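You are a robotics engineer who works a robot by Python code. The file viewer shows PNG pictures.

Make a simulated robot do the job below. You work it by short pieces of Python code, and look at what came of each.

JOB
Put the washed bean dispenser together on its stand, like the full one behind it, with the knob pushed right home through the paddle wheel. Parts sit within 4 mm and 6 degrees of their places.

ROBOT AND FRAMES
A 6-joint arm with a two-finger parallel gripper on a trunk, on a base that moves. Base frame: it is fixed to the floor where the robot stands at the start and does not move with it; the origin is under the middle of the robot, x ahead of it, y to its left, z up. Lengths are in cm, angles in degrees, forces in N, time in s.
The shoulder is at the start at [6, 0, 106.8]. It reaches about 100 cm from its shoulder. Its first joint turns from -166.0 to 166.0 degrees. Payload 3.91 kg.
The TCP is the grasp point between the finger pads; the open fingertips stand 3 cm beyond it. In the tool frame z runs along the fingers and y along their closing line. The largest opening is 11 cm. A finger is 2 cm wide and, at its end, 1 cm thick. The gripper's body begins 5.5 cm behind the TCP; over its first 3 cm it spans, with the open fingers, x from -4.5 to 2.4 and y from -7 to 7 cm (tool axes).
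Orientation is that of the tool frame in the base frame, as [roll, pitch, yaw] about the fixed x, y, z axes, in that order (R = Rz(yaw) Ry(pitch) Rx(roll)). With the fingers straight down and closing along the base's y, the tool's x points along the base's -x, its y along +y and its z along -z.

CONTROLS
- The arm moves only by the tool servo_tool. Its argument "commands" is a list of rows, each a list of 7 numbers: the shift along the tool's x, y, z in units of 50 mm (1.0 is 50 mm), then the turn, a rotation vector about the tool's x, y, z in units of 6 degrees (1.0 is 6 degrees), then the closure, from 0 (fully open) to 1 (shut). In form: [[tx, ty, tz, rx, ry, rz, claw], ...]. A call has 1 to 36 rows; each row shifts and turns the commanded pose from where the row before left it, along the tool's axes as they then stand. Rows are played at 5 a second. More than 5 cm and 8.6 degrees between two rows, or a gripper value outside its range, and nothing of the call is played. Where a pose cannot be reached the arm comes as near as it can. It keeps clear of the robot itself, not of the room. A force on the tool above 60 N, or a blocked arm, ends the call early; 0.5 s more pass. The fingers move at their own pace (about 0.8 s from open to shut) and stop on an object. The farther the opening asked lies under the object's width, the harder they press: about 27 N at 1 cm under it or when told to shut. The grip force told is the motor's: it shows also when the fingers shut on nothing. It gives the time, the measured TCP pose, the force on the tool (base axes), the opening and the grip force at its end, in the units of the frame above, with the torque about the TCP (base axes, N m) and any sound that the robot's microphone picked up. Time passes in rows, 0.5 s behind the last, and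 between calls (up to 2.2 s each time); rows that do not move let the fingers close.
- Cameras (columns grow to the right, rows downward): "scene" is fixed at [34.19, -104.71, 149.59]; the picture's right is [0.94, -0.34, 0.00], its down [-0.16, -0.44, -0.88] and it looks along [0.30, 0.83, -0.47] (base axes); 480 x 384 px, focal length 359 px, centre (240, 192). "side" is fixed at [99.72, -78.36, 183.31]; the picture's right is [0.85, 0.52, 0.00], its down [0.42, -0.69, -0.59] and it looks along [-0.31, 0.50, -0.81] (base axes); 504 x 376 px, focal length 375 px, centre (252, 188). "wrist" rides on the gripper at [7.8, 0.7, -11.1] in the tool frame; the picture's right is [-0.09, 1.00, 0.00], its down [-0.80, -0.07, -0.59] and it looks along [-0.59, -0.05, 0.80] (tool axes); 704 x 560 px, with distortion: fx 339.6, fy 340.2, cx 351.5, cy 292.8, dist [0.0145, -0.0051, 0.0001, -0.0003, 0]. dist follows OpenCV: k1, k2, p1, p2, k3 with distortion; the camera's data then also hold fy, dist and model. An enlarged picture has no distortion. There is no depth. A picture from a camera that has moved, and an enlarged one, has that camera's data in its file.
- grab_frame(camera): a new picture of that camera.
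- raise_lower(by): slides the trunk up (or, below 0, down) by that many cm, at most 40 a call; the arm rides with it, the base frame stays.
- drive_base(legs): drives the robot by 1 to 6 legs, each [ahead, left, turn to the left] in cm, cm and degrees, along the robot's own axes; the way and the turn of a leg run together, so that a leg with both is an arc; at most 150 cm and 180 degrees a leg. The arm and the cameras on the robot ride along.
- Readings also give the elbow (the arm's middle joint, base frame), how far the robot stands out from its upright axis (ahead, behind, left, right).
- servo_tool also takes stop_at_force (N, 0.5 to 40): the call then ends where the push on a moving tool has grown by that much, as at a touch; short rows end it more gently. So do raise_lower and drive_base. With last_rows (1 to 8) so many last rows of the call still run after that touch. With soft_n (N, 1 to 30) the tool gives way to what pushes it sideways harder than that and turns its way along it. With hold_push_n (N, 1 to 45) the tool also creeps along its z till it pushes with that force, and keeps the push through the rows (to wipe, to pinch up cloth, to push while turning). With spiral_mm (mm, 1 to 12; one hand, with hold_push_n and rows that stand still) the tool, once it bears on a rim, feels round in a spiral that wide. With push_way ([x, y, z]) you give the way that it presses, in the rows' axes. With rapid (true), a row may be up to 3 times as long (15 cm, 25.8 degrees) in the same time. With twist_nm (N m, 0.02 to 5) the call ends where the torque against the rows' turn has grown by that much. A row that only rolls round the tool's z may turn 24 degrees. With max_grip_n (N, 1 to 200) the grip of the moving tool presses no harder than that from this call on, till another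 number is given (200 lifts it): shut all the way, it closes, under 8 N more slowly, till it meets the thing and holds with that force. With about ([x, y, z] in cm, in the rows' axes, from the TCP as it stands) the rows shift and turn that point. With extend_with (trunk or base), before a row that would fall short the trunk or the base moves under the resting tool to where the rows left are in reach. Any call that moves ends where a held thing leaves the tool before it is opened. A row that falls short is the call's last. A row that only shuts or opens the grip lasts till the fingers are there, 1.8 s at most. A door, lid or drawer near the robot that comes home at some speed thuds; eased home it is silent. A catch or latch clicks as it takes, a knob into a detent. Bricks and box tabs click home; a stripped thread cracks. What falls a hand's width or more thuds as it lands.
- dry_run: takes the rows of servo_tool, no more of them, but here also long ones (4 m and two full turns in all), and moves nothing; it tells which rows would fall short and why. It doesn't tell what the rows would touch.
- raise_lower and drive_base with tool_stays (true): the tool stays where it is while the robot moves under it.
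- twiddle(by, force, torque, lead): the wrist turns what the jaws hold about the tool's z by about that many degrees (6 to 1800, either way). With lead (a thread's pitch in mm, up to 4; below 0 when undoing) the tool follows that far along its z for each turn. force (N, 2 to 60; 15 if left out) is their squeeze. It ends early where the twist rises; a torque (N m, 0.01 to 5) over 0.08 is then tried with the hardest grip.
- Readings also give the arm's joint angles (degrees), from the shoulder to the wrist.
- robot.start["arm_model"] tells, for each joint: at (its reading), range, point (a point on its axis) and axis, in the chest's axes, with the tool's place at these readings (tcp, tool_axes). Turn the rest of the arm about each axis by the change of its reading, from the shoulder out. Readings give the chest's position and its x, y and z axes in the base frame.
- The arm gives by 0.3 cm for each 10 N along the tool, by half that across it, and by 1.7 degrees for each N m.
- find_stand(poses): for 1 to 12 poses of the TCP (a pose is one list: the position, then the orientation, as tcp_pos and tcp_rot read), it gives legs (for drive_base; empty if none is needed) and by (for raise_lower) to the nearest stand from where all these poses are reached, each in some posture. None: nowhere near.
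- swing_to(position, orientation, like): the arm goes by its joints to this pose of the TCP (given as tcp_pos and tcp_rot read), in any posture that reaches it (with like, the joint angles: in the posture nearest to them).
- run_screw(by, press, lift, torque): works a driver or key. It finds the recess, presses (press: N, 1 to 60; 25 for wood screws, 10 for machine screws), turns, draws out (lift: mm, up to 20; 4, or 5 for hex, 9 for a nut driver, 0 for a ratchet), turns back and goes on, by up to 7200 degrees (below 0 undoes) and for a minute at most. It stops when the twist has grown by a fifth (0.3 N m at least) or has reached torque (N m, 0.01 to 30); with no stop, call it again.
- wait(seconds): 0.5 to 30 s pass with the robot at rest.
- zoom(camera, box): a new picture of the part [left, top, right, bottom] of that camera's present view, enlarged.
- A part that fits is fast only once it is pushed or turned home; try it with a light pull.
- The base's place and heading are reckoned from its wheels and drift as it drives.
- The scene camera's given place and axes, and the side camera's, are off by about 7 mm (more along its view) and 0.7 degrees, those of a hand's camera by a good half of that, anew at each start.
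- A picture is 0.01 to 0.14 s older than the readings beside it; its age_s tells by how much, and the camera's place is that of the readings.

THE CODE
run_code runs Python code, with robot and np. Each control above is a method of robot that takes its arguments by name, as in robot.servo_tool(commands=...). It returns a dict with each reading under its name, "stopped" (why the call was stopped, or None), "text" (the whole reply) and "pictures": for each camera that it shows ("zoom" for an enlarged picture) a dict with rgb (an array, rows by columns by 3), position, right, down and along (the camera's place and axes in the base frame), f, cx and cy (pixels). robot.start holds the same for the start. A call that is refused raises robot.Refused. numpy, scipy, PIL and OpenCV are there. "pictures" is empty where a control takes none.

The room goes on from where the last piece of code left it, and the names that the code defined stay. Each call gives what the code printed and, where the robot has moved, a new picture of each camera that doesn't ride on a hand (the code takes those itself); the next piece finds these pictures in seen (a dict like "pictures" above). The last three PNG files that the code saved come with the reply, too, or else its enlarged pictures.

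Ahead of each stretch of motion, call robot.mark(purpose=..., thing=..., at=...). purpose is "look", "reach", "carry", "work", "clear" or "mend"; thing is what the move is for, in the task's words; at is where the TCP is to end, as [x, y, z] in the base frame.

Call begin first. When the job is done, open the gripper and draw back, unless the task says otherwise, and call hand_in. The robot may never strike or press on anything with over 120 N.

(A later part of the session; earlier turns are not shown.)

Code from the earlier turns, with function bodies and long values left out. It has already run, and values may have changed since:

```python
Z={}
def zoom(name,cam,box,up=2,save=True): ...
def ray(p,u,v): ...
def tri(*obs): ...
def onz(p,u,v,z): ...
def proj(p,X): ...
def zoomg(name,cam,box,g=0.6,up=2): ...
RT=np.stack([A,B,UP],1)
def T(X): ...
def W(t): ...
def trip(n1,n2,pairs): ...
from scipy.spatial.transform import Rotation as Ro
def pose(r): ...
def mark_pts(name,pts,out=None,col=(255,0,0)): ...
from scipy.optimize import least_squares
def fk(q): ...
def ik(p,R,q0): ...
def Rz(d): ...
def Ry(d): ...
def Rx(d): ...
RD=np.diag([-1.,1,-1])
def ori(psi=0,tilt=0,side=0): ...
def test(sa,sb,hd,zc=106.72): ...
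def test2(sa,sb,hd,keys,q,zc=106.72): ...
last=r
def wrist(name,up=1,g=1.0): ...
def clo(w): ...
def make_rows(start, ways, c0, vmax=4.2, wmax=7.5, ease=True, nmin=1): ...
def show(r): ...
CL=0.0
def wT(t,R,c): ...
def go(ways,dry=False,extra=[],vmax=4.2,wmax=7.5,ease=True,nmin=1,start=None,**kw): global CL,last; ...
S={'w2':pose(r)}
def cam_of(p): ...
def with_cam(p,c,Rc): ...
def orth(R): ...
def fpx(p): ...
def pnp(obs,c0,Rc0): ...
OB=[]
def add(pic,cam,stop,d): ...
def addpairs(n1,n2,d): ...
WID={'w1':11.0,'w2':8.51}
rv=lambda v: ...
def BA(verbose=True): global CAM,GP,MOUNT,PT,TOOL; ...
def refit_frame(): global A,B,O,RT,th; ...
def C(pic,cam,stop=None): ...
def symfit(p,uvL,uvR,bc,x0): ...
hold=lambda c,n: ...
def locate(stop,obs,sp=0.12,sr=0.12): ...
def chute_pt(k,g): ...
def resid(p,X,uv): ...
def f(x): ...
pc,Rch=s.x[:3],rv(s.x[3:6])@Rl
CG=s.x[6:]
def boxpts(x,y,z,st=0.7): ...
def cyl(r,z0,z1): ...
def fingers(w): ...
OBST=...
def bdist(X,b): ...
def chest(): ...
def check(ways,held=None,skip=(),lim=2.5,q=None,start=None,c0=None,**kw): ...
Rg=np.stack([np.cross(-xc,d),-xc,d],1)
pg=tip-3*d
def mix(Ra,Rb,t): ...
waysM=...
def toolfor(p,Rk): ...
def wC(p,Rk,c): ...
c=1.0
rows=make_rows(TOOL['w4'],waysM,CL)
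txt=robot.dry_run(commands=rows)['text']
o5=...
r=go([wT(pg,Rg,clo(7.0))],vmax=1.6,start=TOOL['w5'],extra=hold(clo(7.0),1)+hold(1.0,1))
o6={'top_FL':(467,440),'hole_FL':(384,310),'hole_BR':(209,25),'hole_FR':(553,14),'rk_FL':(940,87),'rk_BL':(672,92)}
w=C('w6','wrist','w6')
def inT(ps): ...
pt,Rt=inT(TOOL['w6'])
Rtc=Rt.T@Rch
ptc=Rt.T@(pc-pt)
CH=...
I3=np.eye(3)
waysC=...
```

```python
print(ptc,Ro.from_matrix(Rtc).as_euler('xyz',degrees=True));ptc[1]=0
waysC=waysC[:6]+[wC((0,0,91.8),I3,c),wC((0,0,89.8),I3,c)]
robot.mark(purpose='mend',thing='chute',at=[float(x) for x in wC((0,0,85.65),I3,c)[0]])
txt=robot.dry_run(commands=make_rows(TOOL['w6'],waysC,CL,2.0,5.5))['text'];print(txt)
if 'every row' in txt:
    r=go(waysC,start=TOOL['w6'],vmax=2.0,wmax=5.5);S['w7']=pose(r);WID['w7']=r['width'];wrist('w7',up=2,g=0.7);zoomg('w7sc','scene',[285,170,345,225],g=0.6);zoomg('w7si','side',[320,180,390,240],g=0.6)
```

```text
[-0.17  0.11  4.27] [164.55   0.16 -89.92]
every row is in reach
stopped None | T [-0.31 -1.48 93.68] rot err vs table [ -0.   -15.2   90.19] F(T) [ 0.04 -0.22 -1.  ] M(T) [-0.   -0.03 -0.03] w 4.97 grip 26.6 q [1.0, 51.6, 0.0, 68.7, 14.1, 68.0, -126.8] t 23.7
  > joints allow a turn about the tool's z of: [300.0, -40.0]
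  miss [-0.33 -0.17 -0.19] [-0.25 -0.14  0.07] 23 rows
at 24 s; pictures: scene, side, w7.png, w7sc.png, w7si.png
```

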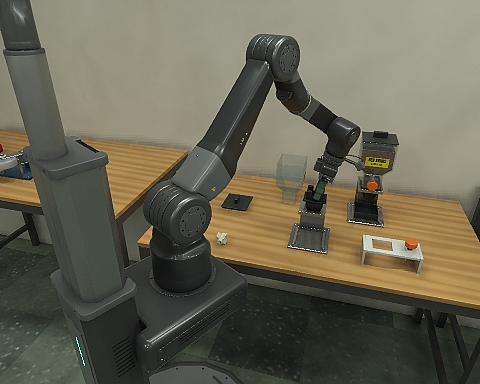

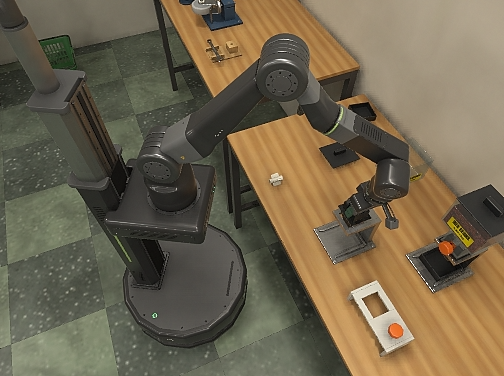

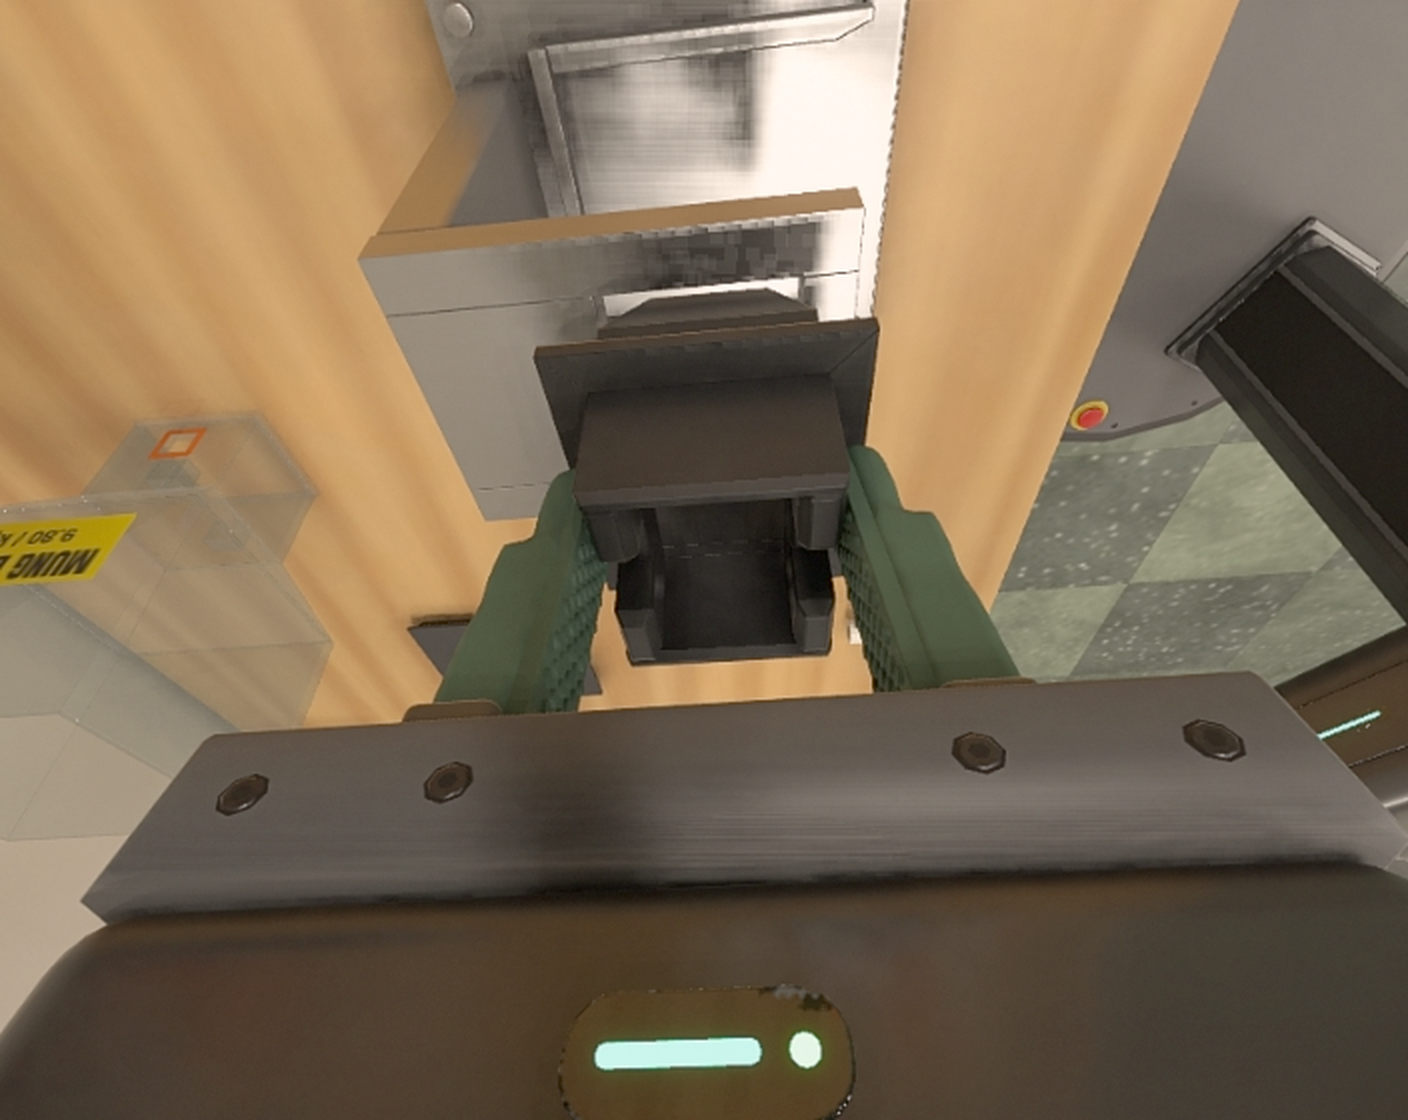

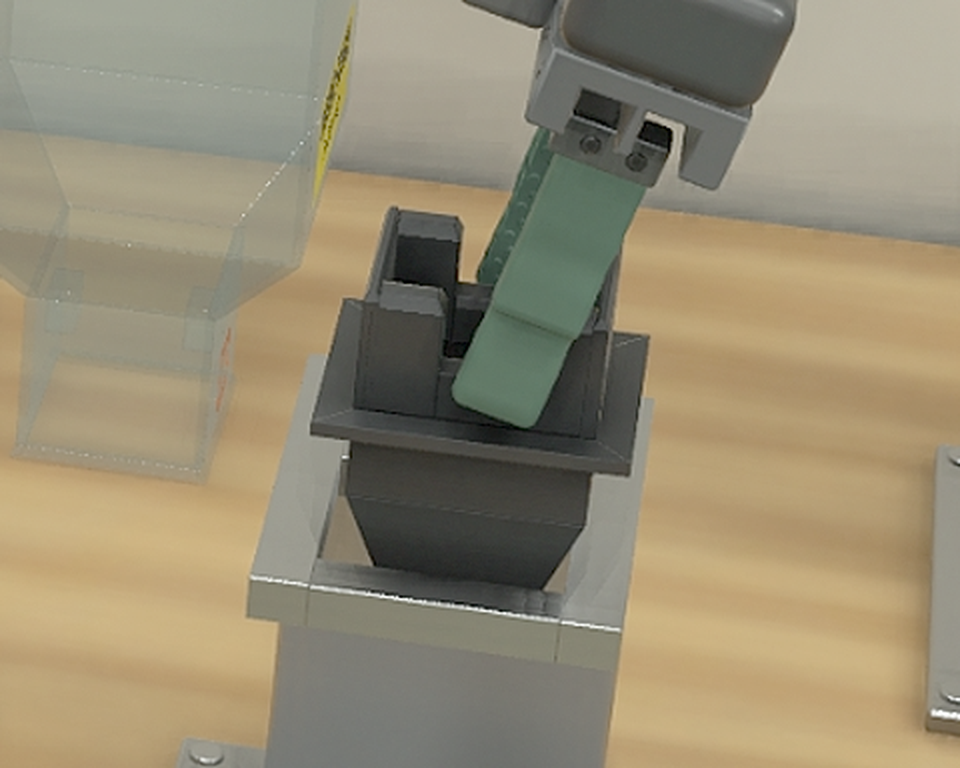

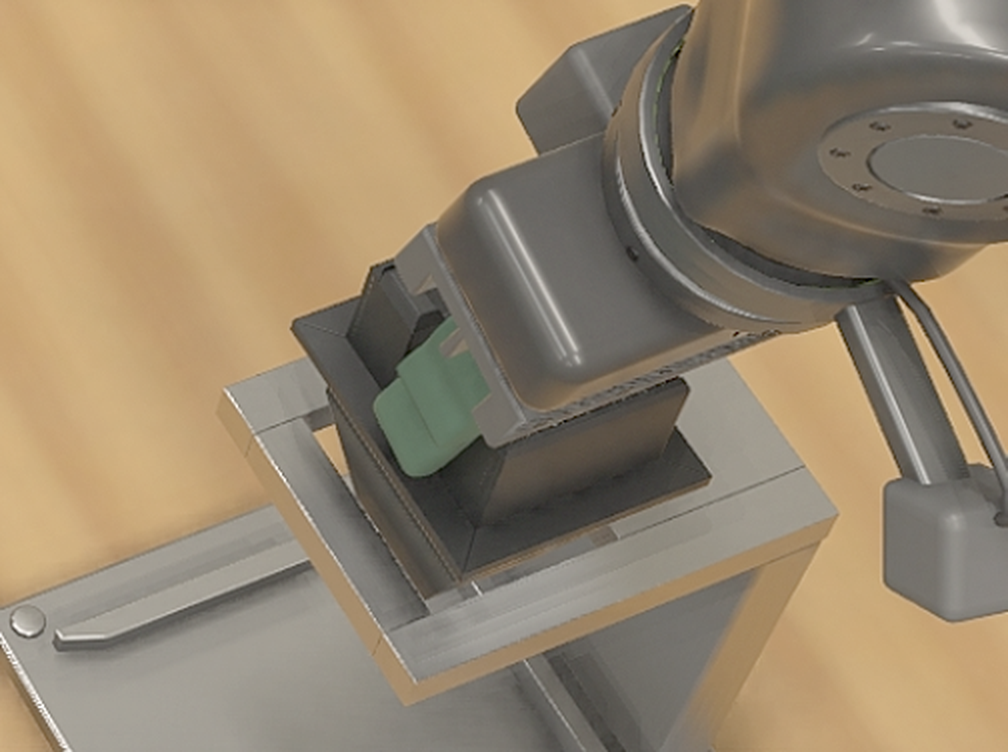

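```python
o7={'top_FR':(863,207),'top_BR':(360,260),'top_BL':(486,519),'hole_FR':(803,276),'hole_BR':(602,296),'scr_BR':(459,19),'stop_R':(546,48)}
locate('w7',[('w7',k,uv) for k,uv in o7.items()]);add('w7','wrist','w7',o7)
cw,cs,ci=C('w7','wrist','w7'),C('w7sc','scene'),C('w7si','side')
ob=[(cw,('f1',-1,-1),(879,329)),(cw,('f1',1,-1),(535,358)),(cw,('s',-1,-1),(765,289)),(cw,('s',1,-1),(651,299)),(cw,('w',1,1),(628,663)),
(cs,('f1',-1,1),(312,421)),(cs,('f1',-1,-1),(631,463)),(cs,('f1',1,1),(344,299)),(cs,('f1',1,-1),(649,337)),(cs,('c',-1,1),(347,493)),(cs,('c',-1,-1),(585,526)),(ci,('f1',-1,1),(294,319)),(ci,('f1',1,-1),(710,479)),(ci,('f1',-1,-1),(463,571))]
s=least_squares(lambda x:np.concatenate([resid(p,x[:3]+rv(x[3:6])@np.array(chute_pt(k,CG)),uv) for p,k,uv in ob]),[0,0,89.8,0,0,0]);print(s.x,np.abs(s.fun).max())
pt,Rt=inT(TOOL['w7']);Rtc=Rt.T@rv(s.x[3:]);ptc=Rt.T@(s.x[:3]-pt);print(ptc)
print(proj(cs,T(PT['top_FL'])),proj(cs,T(PT['top_FR'])),proj(ci,T(PT['top_FR'])))
```

```text
w7 tool T [-0.13 -1.57 93.75] rot [  0.05 -15.25  90.2 ] vs reading [ 0.19 -0.09  0.07] res 0.23
[-0.17 -0.37 89.57 -0.12  0.51  0.02] 0.11106976948066724
[-0.05  0.04  4.34]
[249.84 576.27] [621.89 628.47] [418.46 682.18]
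at 24 s; pictures: none, as the robot has not moved
```

```python
OB[:]=[o for o in OB if not(o[0]=='w7' and o[3]=='stop_R')];o7.pop('stop_R');locate('w7',[('w7',k,uv) for k,uv in o7.items()])
cw=C('w7','wrist','w7');ob=[(cw,)+o[1:] for o in ob[:5]]+ob[5:]
s=least_squares(lambda x:np.concatenate([resid(p,x[:3]+rv(x[3:6])@np.array(chute_pt(k,CG)),uv) for p,k,uv in ob]),[0,0,89.8,0,0,0]);print(s.x,np.abs(s.fun).max())
pt,Rt=inT(TOOL['w7']);Rtc=Rt.T@rv(s.x[3:]);ptc=Rt.T@(s.x[:3]-pt)
robot.mark(purpose='carry',thing='chute',at=[float(x) for x in wC((0,0,85.65),I3,c)[0]])
r=go([wC((0,0,88.4),I3,c),wC((0,0,85.45),I3,c)],start=TOOL['w7'],vmax=0.5,stop_at_force=5)
S['w8']=pose(r);WID['w8']=r['width'];zoomg('w8sc','scene',[290,183,338,222],g=0.6);zoomg('w8si','side',[325,190,385,238],g=0.6)
```

```text
w7 tool T [-0.13 -1.57 93.75] rot [  0.1  -15.28  90.17] vs reading [ 0.19 -0.09  0.07] res 0.23
[-0.17 -0.37 89.58 -0.1   0.54  0.02] 0.10884652642716477
stopped None | T [ 0.01 -1.05 89.68] rot err vs table [ -0.5  -15.4   90.29] F(T) [-2.14  0.05  1.4 ] M(T) [ 0.07 -0.05  0.07] w 4.97 grip 26.8 q [0.7, 55.0, 0.0, 69.7, 15.1, 63.5, -128.0] t 26.0
  > joints allow a turn about the tool's z of: [300.0, -40.0]
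  miss [-0.    0.15  0.06] [ 0.02 -0.04 -0.02] 10 rows
at 26 s; pictures: scene, side, w8sc.png, w8si.png
```

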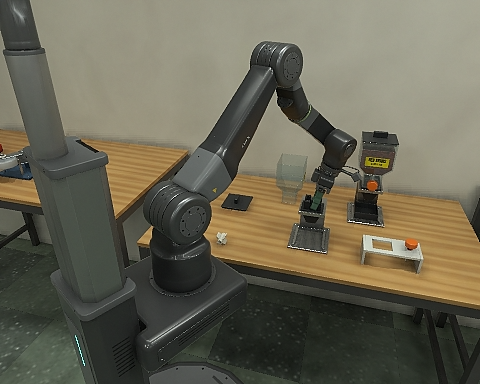

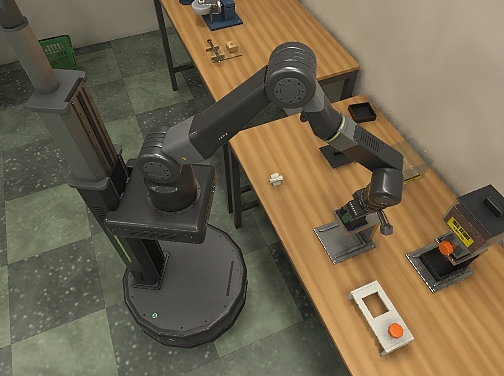

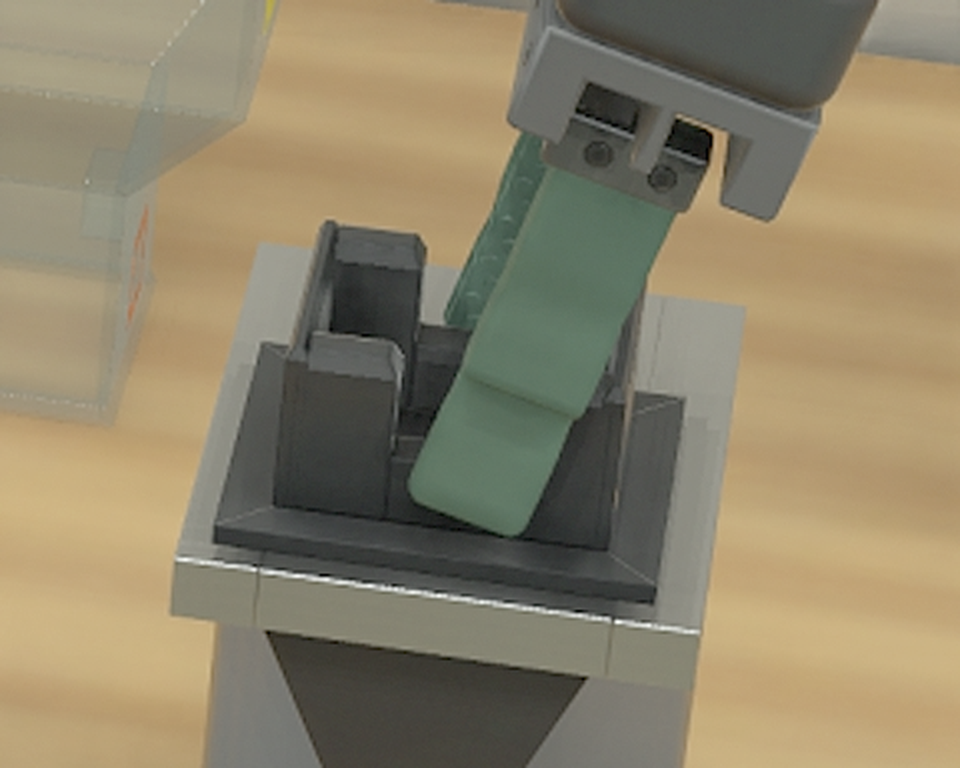

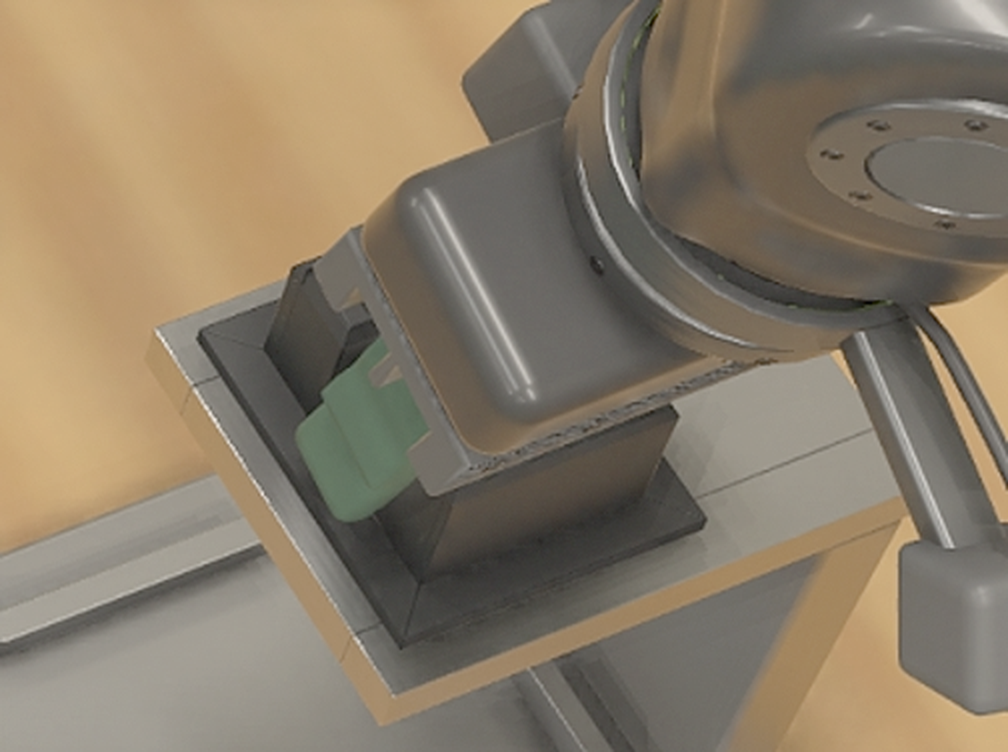

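```python
cs,ci=C('w8sc','scene'),C('w8si','side')
print(tri((cs,215,527),(ci,198,331)),tri((cs,657,586),(ci,402,640)),tri((cs,685,398),(ci,706,518)))
OBST['chute']=((-2.5,2.5),(-2.9,2.9),(85.65,89.25));OBST['flange']=((-3.4,3.4),(-3.8,3.8),(85.65,86.05))
hub=np.array([-10.6,30.22,73.78]);nW=np.array([0,1,1])/np.sqrt(2);Rw=ori(0,0,-45)
pt,Rt=inT(pose(last))
waysW=[wT(pt-Rt[:,2]*4.5,Rt,clo(6.6)),wT((-4,8,96),mix(Rt,Rw,0.35),clo(5)),wT((-9.5,28,88),mix(Rt,Rw,0.85),clo(3)),wT(hub+nW*10.5,Rw,clo(2.6)),wT(hub+nW*8.1,Rw,clo(2.6))]
q=check(waysW,c0=clo(6.6))
q=check([wT(hub+nW*4.1,Rw,clo(2.2))],q=q,start=waysW[-1][:2],c0=clo(2.6))
```

```text
(array([-3.44,  3.89, 86.05]), np.float64(0.00588794145305796)) (array([-3.44, -3.68, 86.12]), np.float64(0.00810849048013871)) (array([ 3.37, -3.65, 86.1 ]), np.float64(0.02342332066936882))
18 rows; close: {('fing', 'plF'): (2.19, 0), ('fing', 'plB'): (2.25, 0), ('fing', 'chute'): (0.77, 0), ('fing', 'flange'): (1.79, 0)} 
  q end [-67.  65. 105. -46.  52.  80.] max step [ 8.  5.  7. 22.  8. 32.] min|J5| 21.0 ik err 0.0
2 rows; close: {('fing', 'wheel'): (-0.16, 1), ('fing', 'table'): (0.94, 1)} 
  q end [-63.  68. 107. -53.  48.  85.] max step [2. 2. 1. 4. 2. 2.] min|J5| 48.0 ik err 0.0
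at 26 s; pictures: none, as the robot has not moved
```

```python
waysW=[wT(pt-Rt[:,2]*4.5,Rt,clo(6.6)),wT((-1,9,98),mix(Rt,Rw,0.4),clo(5)),wT((-5,27,94),mix(Rt,Rw,0.88),clo(3)),wT(hub+nW*11.5+[1,0,0.5],Rw,clo(2.6)),wT(hub+nW*8.1,Rw,clo(2.6))]
q=check(waysW,c0=clo(6.6))
robot.mark(purpose='clear',thing='chute',at=[float(x) for x in waysW[0][0]])
r=robot.servo_tool(commands=hold(clo(6.6),1));last=r;CL=clo(6.6);show(r)
robot.mark(purpose='reach',thing='paddle wheel',at=[float(x) for x in W(hub+nW*4.1)])
r=go(waysW);S['w9']=pose(r);WID['w9']=r['width'];wrist('w9',up=2,g=0.9)
```

```text
20 rows; close: {('fing', 'plF'): (2.14, 0), ('fing', 'plB'): (2.2, 0), ('fing', 'chute'): (0.78, 0), ('fing', 'flange'): (1.75, 0)} 
  q end [-67.  65. 105. -46.  52.  80.] max step [ 6.  5.  6. 14.  7. 23.] min|J5| 29.0 ik err 0.0
stopped None | T [-0.02 -1.07 89.53] rot err vs table [ -0.5  -15.5   90.29] F(T) [-0.18 -0.26 -0.2 ] M(T) [ 0.01  0.01 -0.03] w 6.64 grip 0.0 q [0.7, 55.1, 0.0, 69.7, 15.2, 63.5, -128.0] t 26.8
  > mean force: [0.12, -1.12, 1.11]
  > joints allow a turn about the tool's z of: [300.0, -40.0]
stopped None | T [-10.56  36.29  79.62] rot err vs table [-45.     0.1   -0.31] F(T) [-0.26  1.04 -0.6 ] M(T) [0.02 0.03 0.  ] w 2.61 grip 0.0 q [-66.7, 64.7, 0.0, 104.6, -45.1, 52.0, 79.2] t 31.5
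  > joints allow a turn about the tool's z of: [90.0, -250.0]
  miss [0.04 0.35 0.11] [ 0.    0.1  -0.31] 20 rows
at 32 s; pictures: scene, side, w9.png
```

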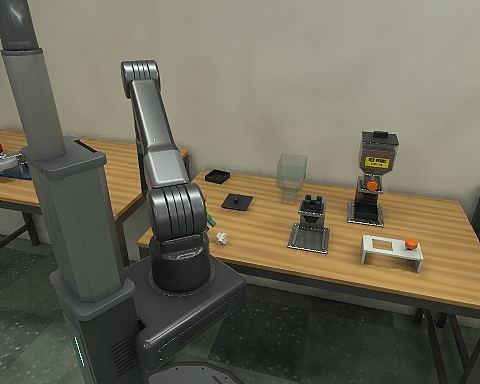

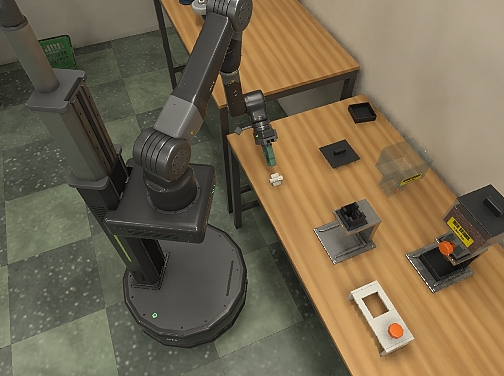

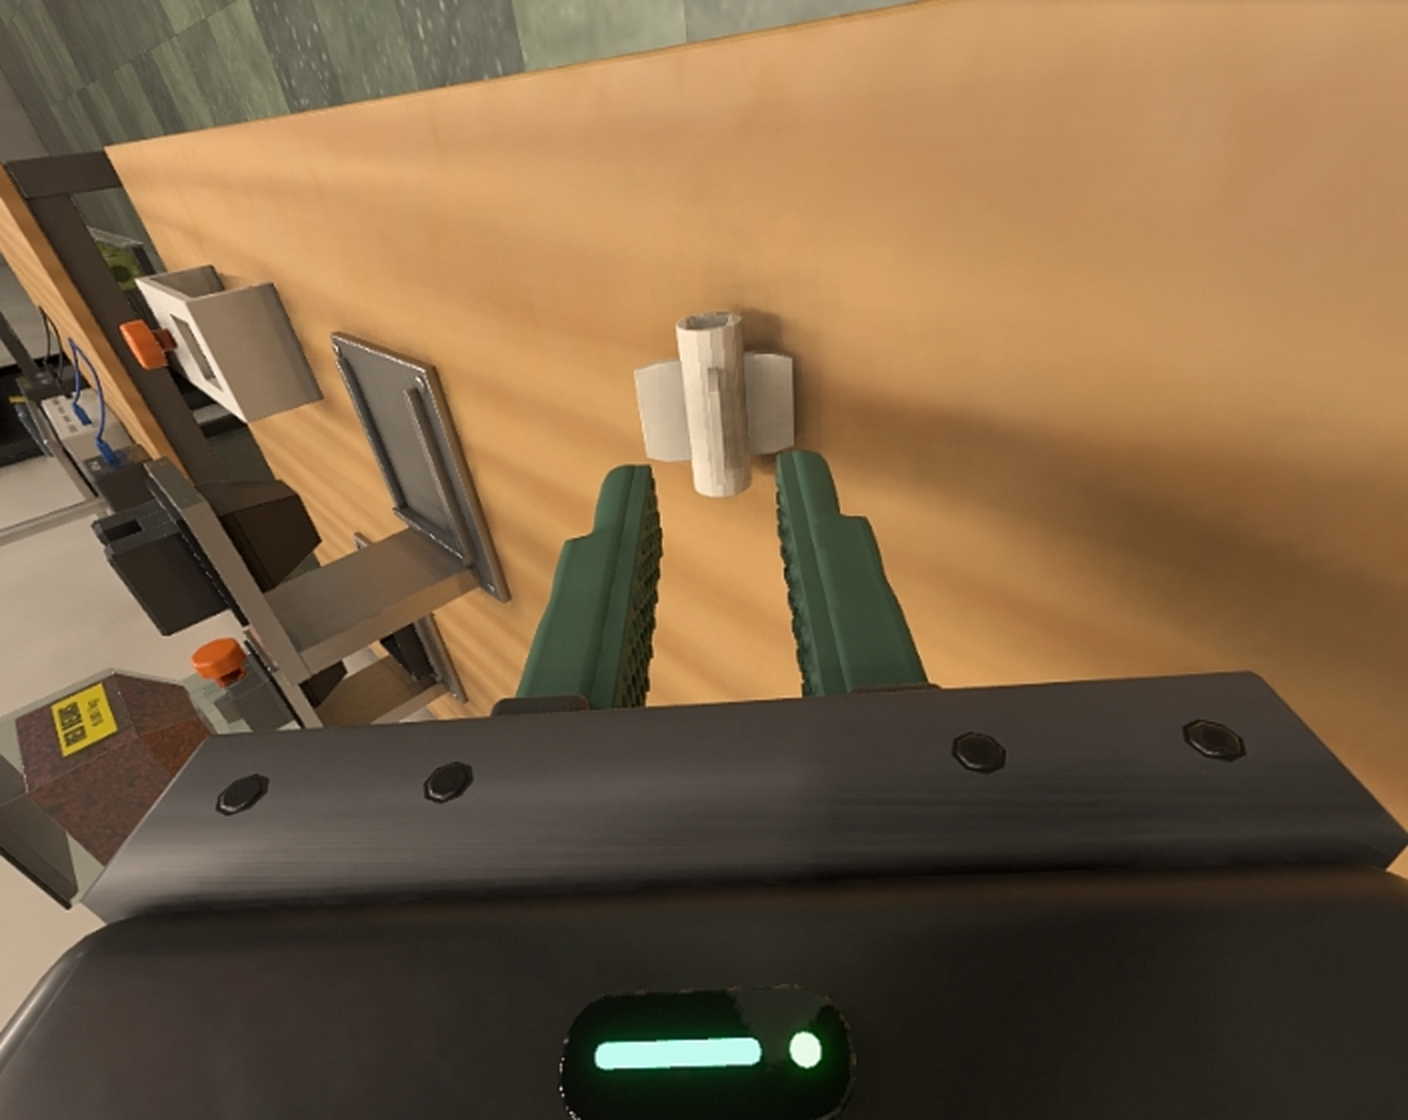

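```python
zoomg('w9a','wrist',[295,145,425,260],g=1.2);zoomg('w9si','side',[252,140,300,195],g=0.8);zoomg('c2si','side',[330,194,382,233],g=0.55)
zoom('c2sc','scene',[292,186,334,220],save=False)
```

```text
at 32 s; pictures: w9a.png, w9si.png, c2si.png
```

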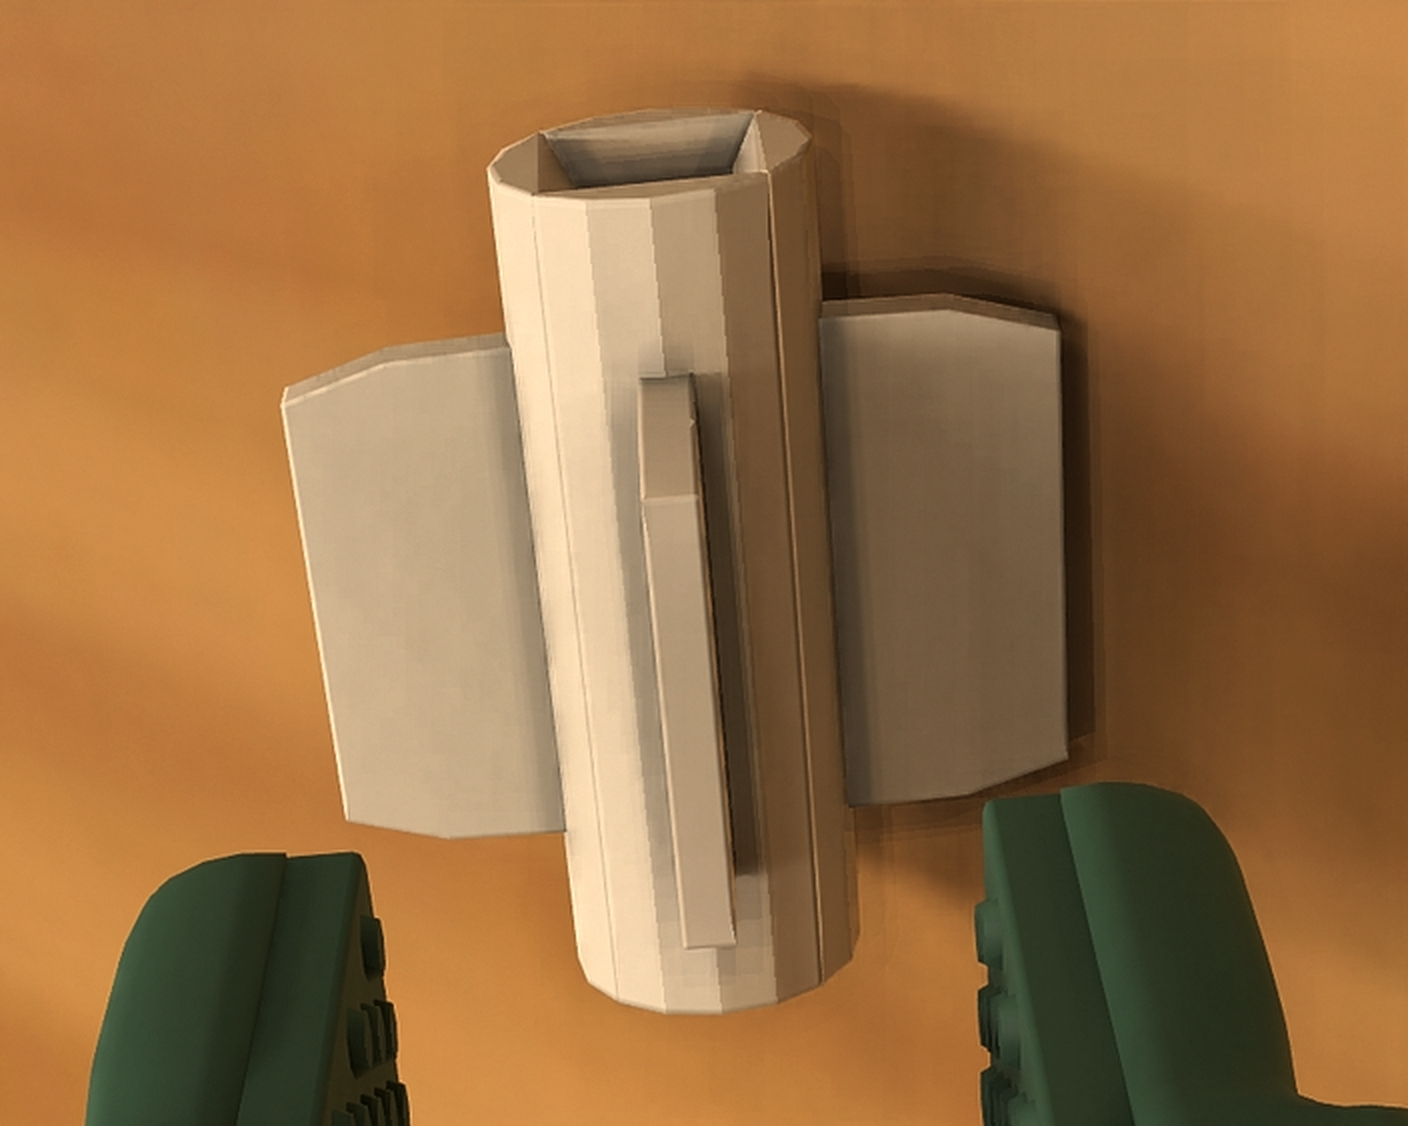

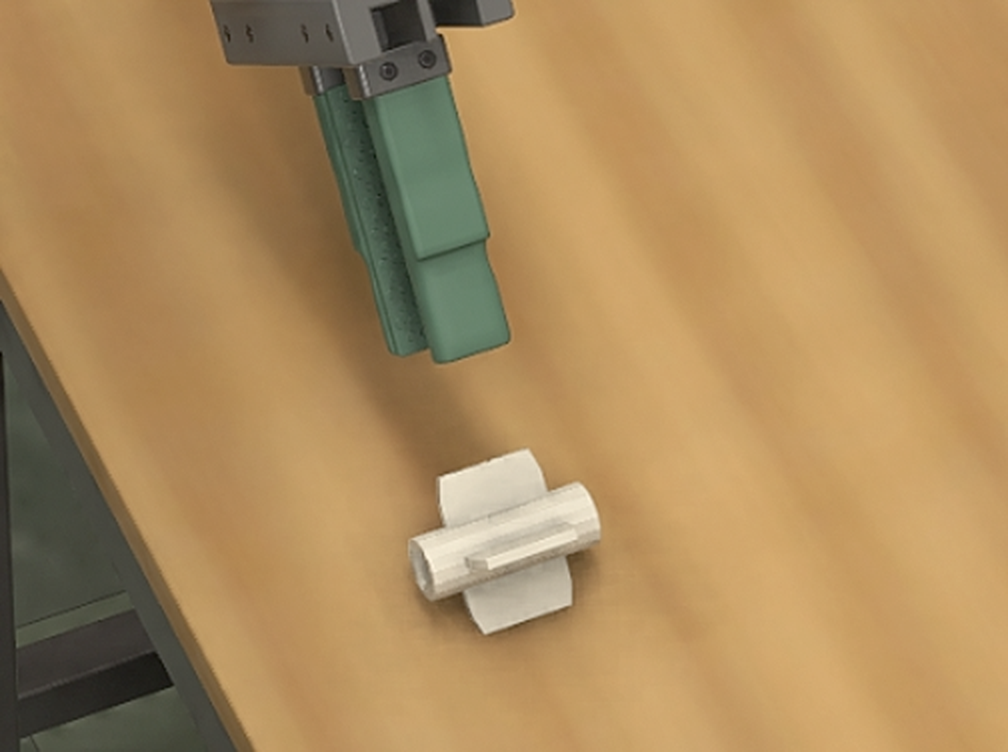

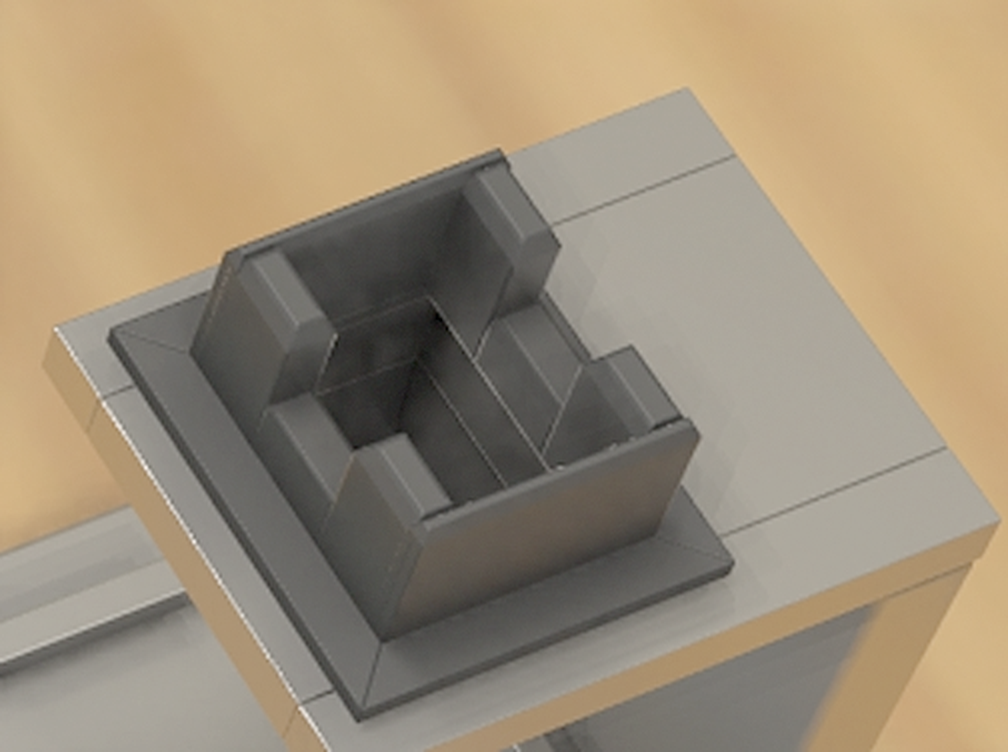

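```python
def wheel_pt(k,g):
    L,Rh,rp,lt,t=g;n,sx,s1,s2=k
    return np.array({'top':(sx*lt,s1*t,rp),'side':(sx*lt,s1*rp,s2*t),'bot':(sx*lt,s1*t,-rp),'h45':(sx*L,s1*Rh*.7071,s2*Rh*.7071),'h0':(sx*L,s1*Rh,s2*Rh)}[n])
obw=[(('top',-1,-1,0),(643,499)),(('top',-1,1,0),(698,497)),(('top',1,-1,0),(685,948)),(('top',1,1,0),(736,946)),(('side',-1,-1,1),(282,404)),(('side',1,-1,1),(347,820)),(('side',-1,1,1),(1060,330)),(('side',1,1,1),(1068,758)),
(('h45',-1,-1,1),(533,195)),(('h45',-1,1,1),(768,172)),(('h45',-1,-1,-1),(541,131)),(('h45',-1,1,-1),(758,111)),(('h0',1,0,1),(721,1014)),(('h45',1,1,1),(822,983))]
cs,ci=C('wh_sc','scene'),C('wh_si','side')
obf=[(cs,('side',-1,-1,1),(574,367)),(cs,('side',-1,-1,-1),(589,383)),(cs,('side',1,-1,1),(644,235)),(cs,('side',1,-1,-1),(660,252)),(cs,('top',1,-1,0),(398,195)),(cs,('top',-1,-1,0),(318,323)),(cs,('bot',-1,-1,0),(595,596)),(cs,('bot',1,-1,0),(666,465)),(cs,('h45',-1,-1,1),(415,458)),
(ci,('side',-1,-1,1),(431,420)),(ci,('side',-1,-1,-1),(439,444)),(ci,('side',1,-1,1),(634,349)),(ci,('side',1,-1,-1),(643,373)),(ci,('top',1,-1,0),(526,161)),(ci,('top',-1,-1,0),(317,232)),(ci,('bot',-1,-1,0),(426,597)),(ci,('bot',1,-1,0),(630,525))]
Rwh0=Rx(-45);pt,Rt=inT(S['w9'])
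def wcam(pic,p,R): return with_cam(Z[pic],p+R@MOUNT[0],R@MOUNT[1])
far={'scr_FL':(421,381),'scr_FR':(338,343),'scr_BL':(490,584),'rk_FL':(186,302),'rk_BL':(246,422),'rk_FR':(136,279)}
def f(x):
    p,R=pt+x[11:14],rv(x[14:17])@Rt;Rk=rv(x[3:6])@Rwh0;cw=wcam('w9a',p,R);cw2=wcam('w9',p,R)
    return np.concatenate([resid(cw,x[:3]+Rk@wheel_pt(k,x[6:11]),uv)/0.015 for k,uv in obw]+[resid(c_,x[:3]+Rk@wheel_pt(k,x[6:11]),uv)/0.04 for c_,k,uv in obf]+[resid(cw2,T(PT[k]),uv)/0.15 for k,uv in far.items()]+[x[11:14]/0.12,x[14:17]/0.15])
s=least_squares(f,np.r_[hub,0,0,0,2.45,.85,2.1,1.28,.14,np.zeros(6)],loss='soft_l1');print(s.x,np.abs(s.fun).max())
hub=s.x[:3];Rwh=rv(s.x[3:6])@Rwh0;WG=s.x[6:11];pt,Rt=pt+s.x[11:14],rv(s.x[14:17])@Rt;TOOL['w9']=(W(pt),RT@Rt)
print('wheel in tool',Rt.T@(hub-pt))
ci=C('c2si','side')
for uv in [(108,330),(734,563),(359,711)]: print(onz(ci,*uv,86.07))
print(onz(ci,55,328,85.65),onz(ci,999,519,85.65),onz(ci,686,87,85.65))
```

```text
[-10.59  30.31  73.72  -0.12  -0.18   0.16   2.45   0.89   2.22   1.3
   0.14  -0.05  -0.06   0.07  -0.07  -0.03   0.01] 2.9036080633301955
wheel in tool [-0.06  0.05  8.41]
[-3.45  3.89 86.07]
[ 3.38 -3.66 86.07]
[-3.42 -3.66 86.07]
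[-4.    4.45 85.65] [ 7.92 -4.44 85.65] [ 7.93  4.51 85.65]
at 32 s; pictures: none, as the robot has not moved
```

```python
Rg=Rwh@RD;pg=hub+Rwh[:,2]*4.12
robot.mark(purpose='reach',thing='paddle wheel',at=[float(x) for x in W(pg)])
r=go([wT(pg,Rg,clo(1.6))],start=TOOL['w9'],vmax=1.4,extra=hold(clo(1.2),1)+hold(1.0,1))
S['w10']=pose(r);WID['w10']=r['width'];zoomg('w10a','wrist',[285,175,435,300],g=1.1);zoomg('w10si','side',[258,155,298,195],g=0.8)
```

```text
stopped None | T [-10.49  33.13  76.47] rot err vs table [-44.9   -0.7    0.59] F(T) [0.02 0.14 0.8 ] M(T) [-0.01  0.03  0.02] w 0.21 grip 27.0 q [-62.4, 68.9, 0.0, 106.7, -54.6, 47.4, 85.8] t 33.8
  > mean force: [0.05, -0.28, 0.3]
  > joints allow a turn about the tool's z of: [80.0, -250.0]
  miss [ 0.12 -0.1  -0.16] [ 0.23 -0.52  0.44] 7 rows
at 34 s; pictures: scene, side, w10a.png, w10si.png
```

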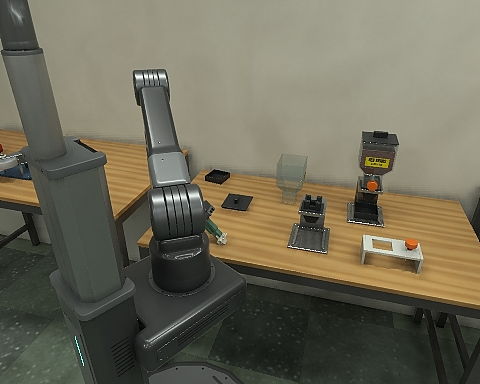

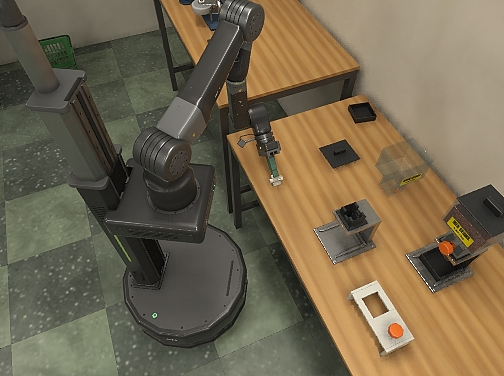

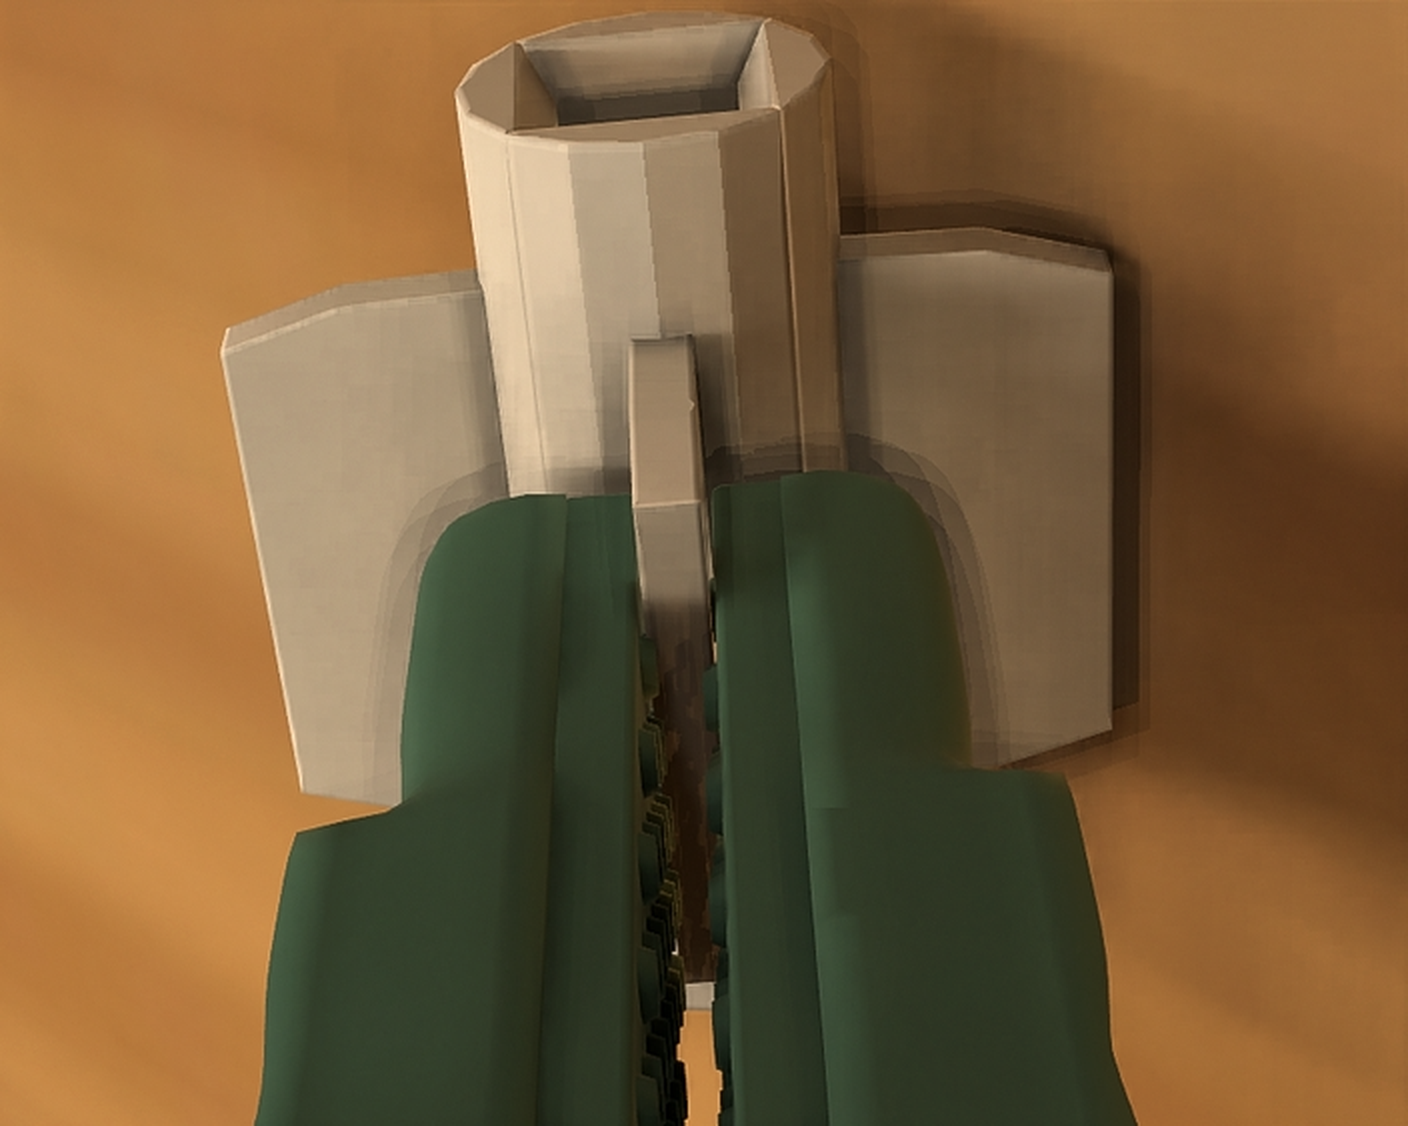

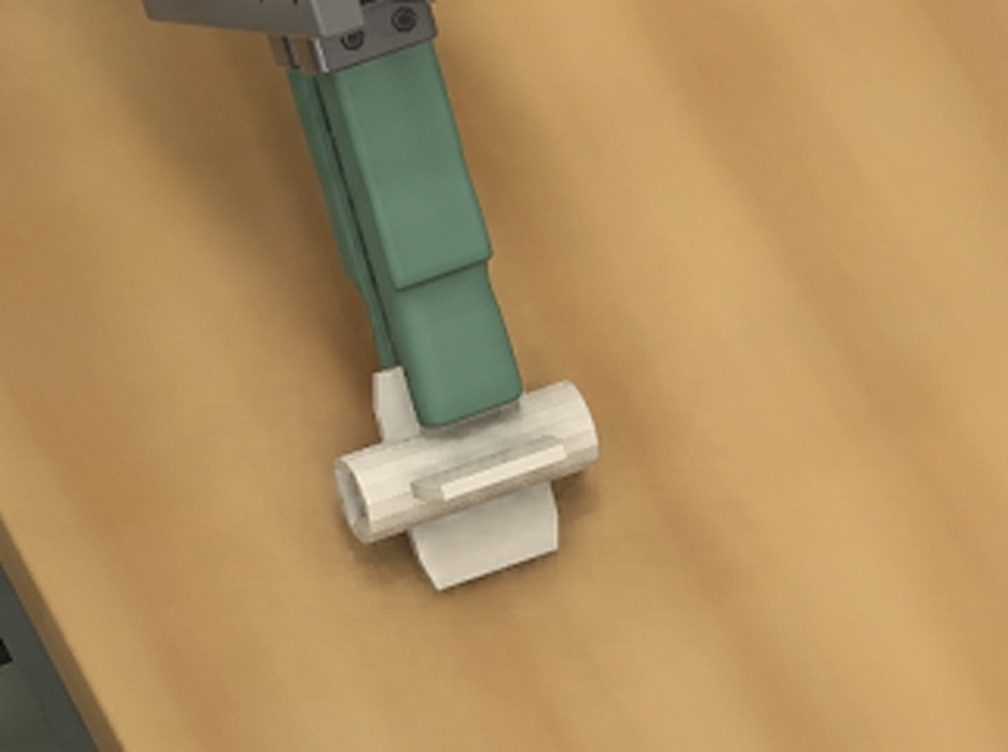

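```python
def tcam(pic): return with_cam(Z[pic],MOUNT[0],MOUNT[1])
obw=[(('top',-1,-1,0),(635,506)),(('top',-1,1,0),(702,502)),(('side',-1,-1,1),(221,349)),(('side',1,-1,1),(301,792)),(('side',-1,1,1),(1113,271)),(('side',1,1,1),(1111,729)),
(('h45',-1,-1,1),(507,133)),(('h45',-1,1,1),(779,109)),(('h45',-1,-1,-1),(517,41)),(('h45',-1,1,-1),(766,17)),(('h0',1,0,1),(703,1010))]
s=least_squares(lambda x:np.concatenate([resid(tcam('w10a'),x[:3]+rv(x[3:6])@RD@wheel_pt(k,WG),uv) for k,uv in obw]),[0,0,4.1,0,0,0]);print(s.x,np.abs(s.fun).max())
ptc=s.x[:3];Rtc=rv(s.x[3:])@RD
WH=np.r_[boxpts((-2.45,2.45),(-.89,.89),(-.89,.89),.4),boxpts((-1.5,1.5),(-2.2,2.2),(-.14,.14),.4),boxpts((-1.5,1.5),(-.14,.14),(-2.2,2.2),.4)]
c=1.0;CC=np.array([-0.03,0.11,0])
waysC=[wC(hub+[0,0.3,3],Rwh,c),wC((-8,27,85),mix(Rwh,I3,0.15),c),wC((-3,16,93),mix(Rwh,I3,0.55),c),wC((-0.3,4,94.5),mix(Rwh,I3,0.92),c),wC(CC+[0,0,93.2],I3,c),wC(CC+[0,0,91.9],I3,c)]
q=check(waysC,held=(WH@Rtc.T+ptc,0.3),skip=('wheel',),vmax=3,wmax=6)
robot.mark(purpose='carry',thing='paddle wheel',at=[float(x) for x in wC(CC+[0,0,88.15],I3,c)[0]])
r=go(waysC,vmax=3,wmax=6);S['w11']=pose(r);WID['w11']=r['width'];zoomg('w11a','wrist',[245,95,475,290],g=0.7);zoomg('w11sc','scene',[290,176,340,220],g=0.7);zoomg('w11si','side',[326,186,384,234],g=0.7)
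```

```text
[ 0.23 -0.02  3.98  0.42  0.67  0.48] 0.07212085880733031
17 rows; close: {('fing', 'table'): (2.24, 0), ('held', 'table'): (0.74, 0), ('held', 'chute'): (0.45, 16)} 
  q end [ -5.  46.  77.   1.  56. -25.] max step [ 5.  5.  5.  6.  3. 10.] min|J5| 45.0 ik err 0.0
stopped None | T [ 0.23  0.03 95.85] rot err vs table [ 0.2  -0.3   0.19] F(T) [ 0.02  0.14 -0.7 ] M(T) [0.04 0.03 0.  ] w 0.2 grip 27.3 q [-5.4, 45.8, 0.0, 77.3, 0.3, 56.7, -24.3] t 37.6
  > joints allow a turn about the tool's z of: [190.0, -140.0]
  miss [ 0.07 -0.07 -0.03] [-0.22  0.37 -0.29] 17 rows
at 38 s; pictures: scene, side, w11a.png, w11sc.png, w11si.png
```

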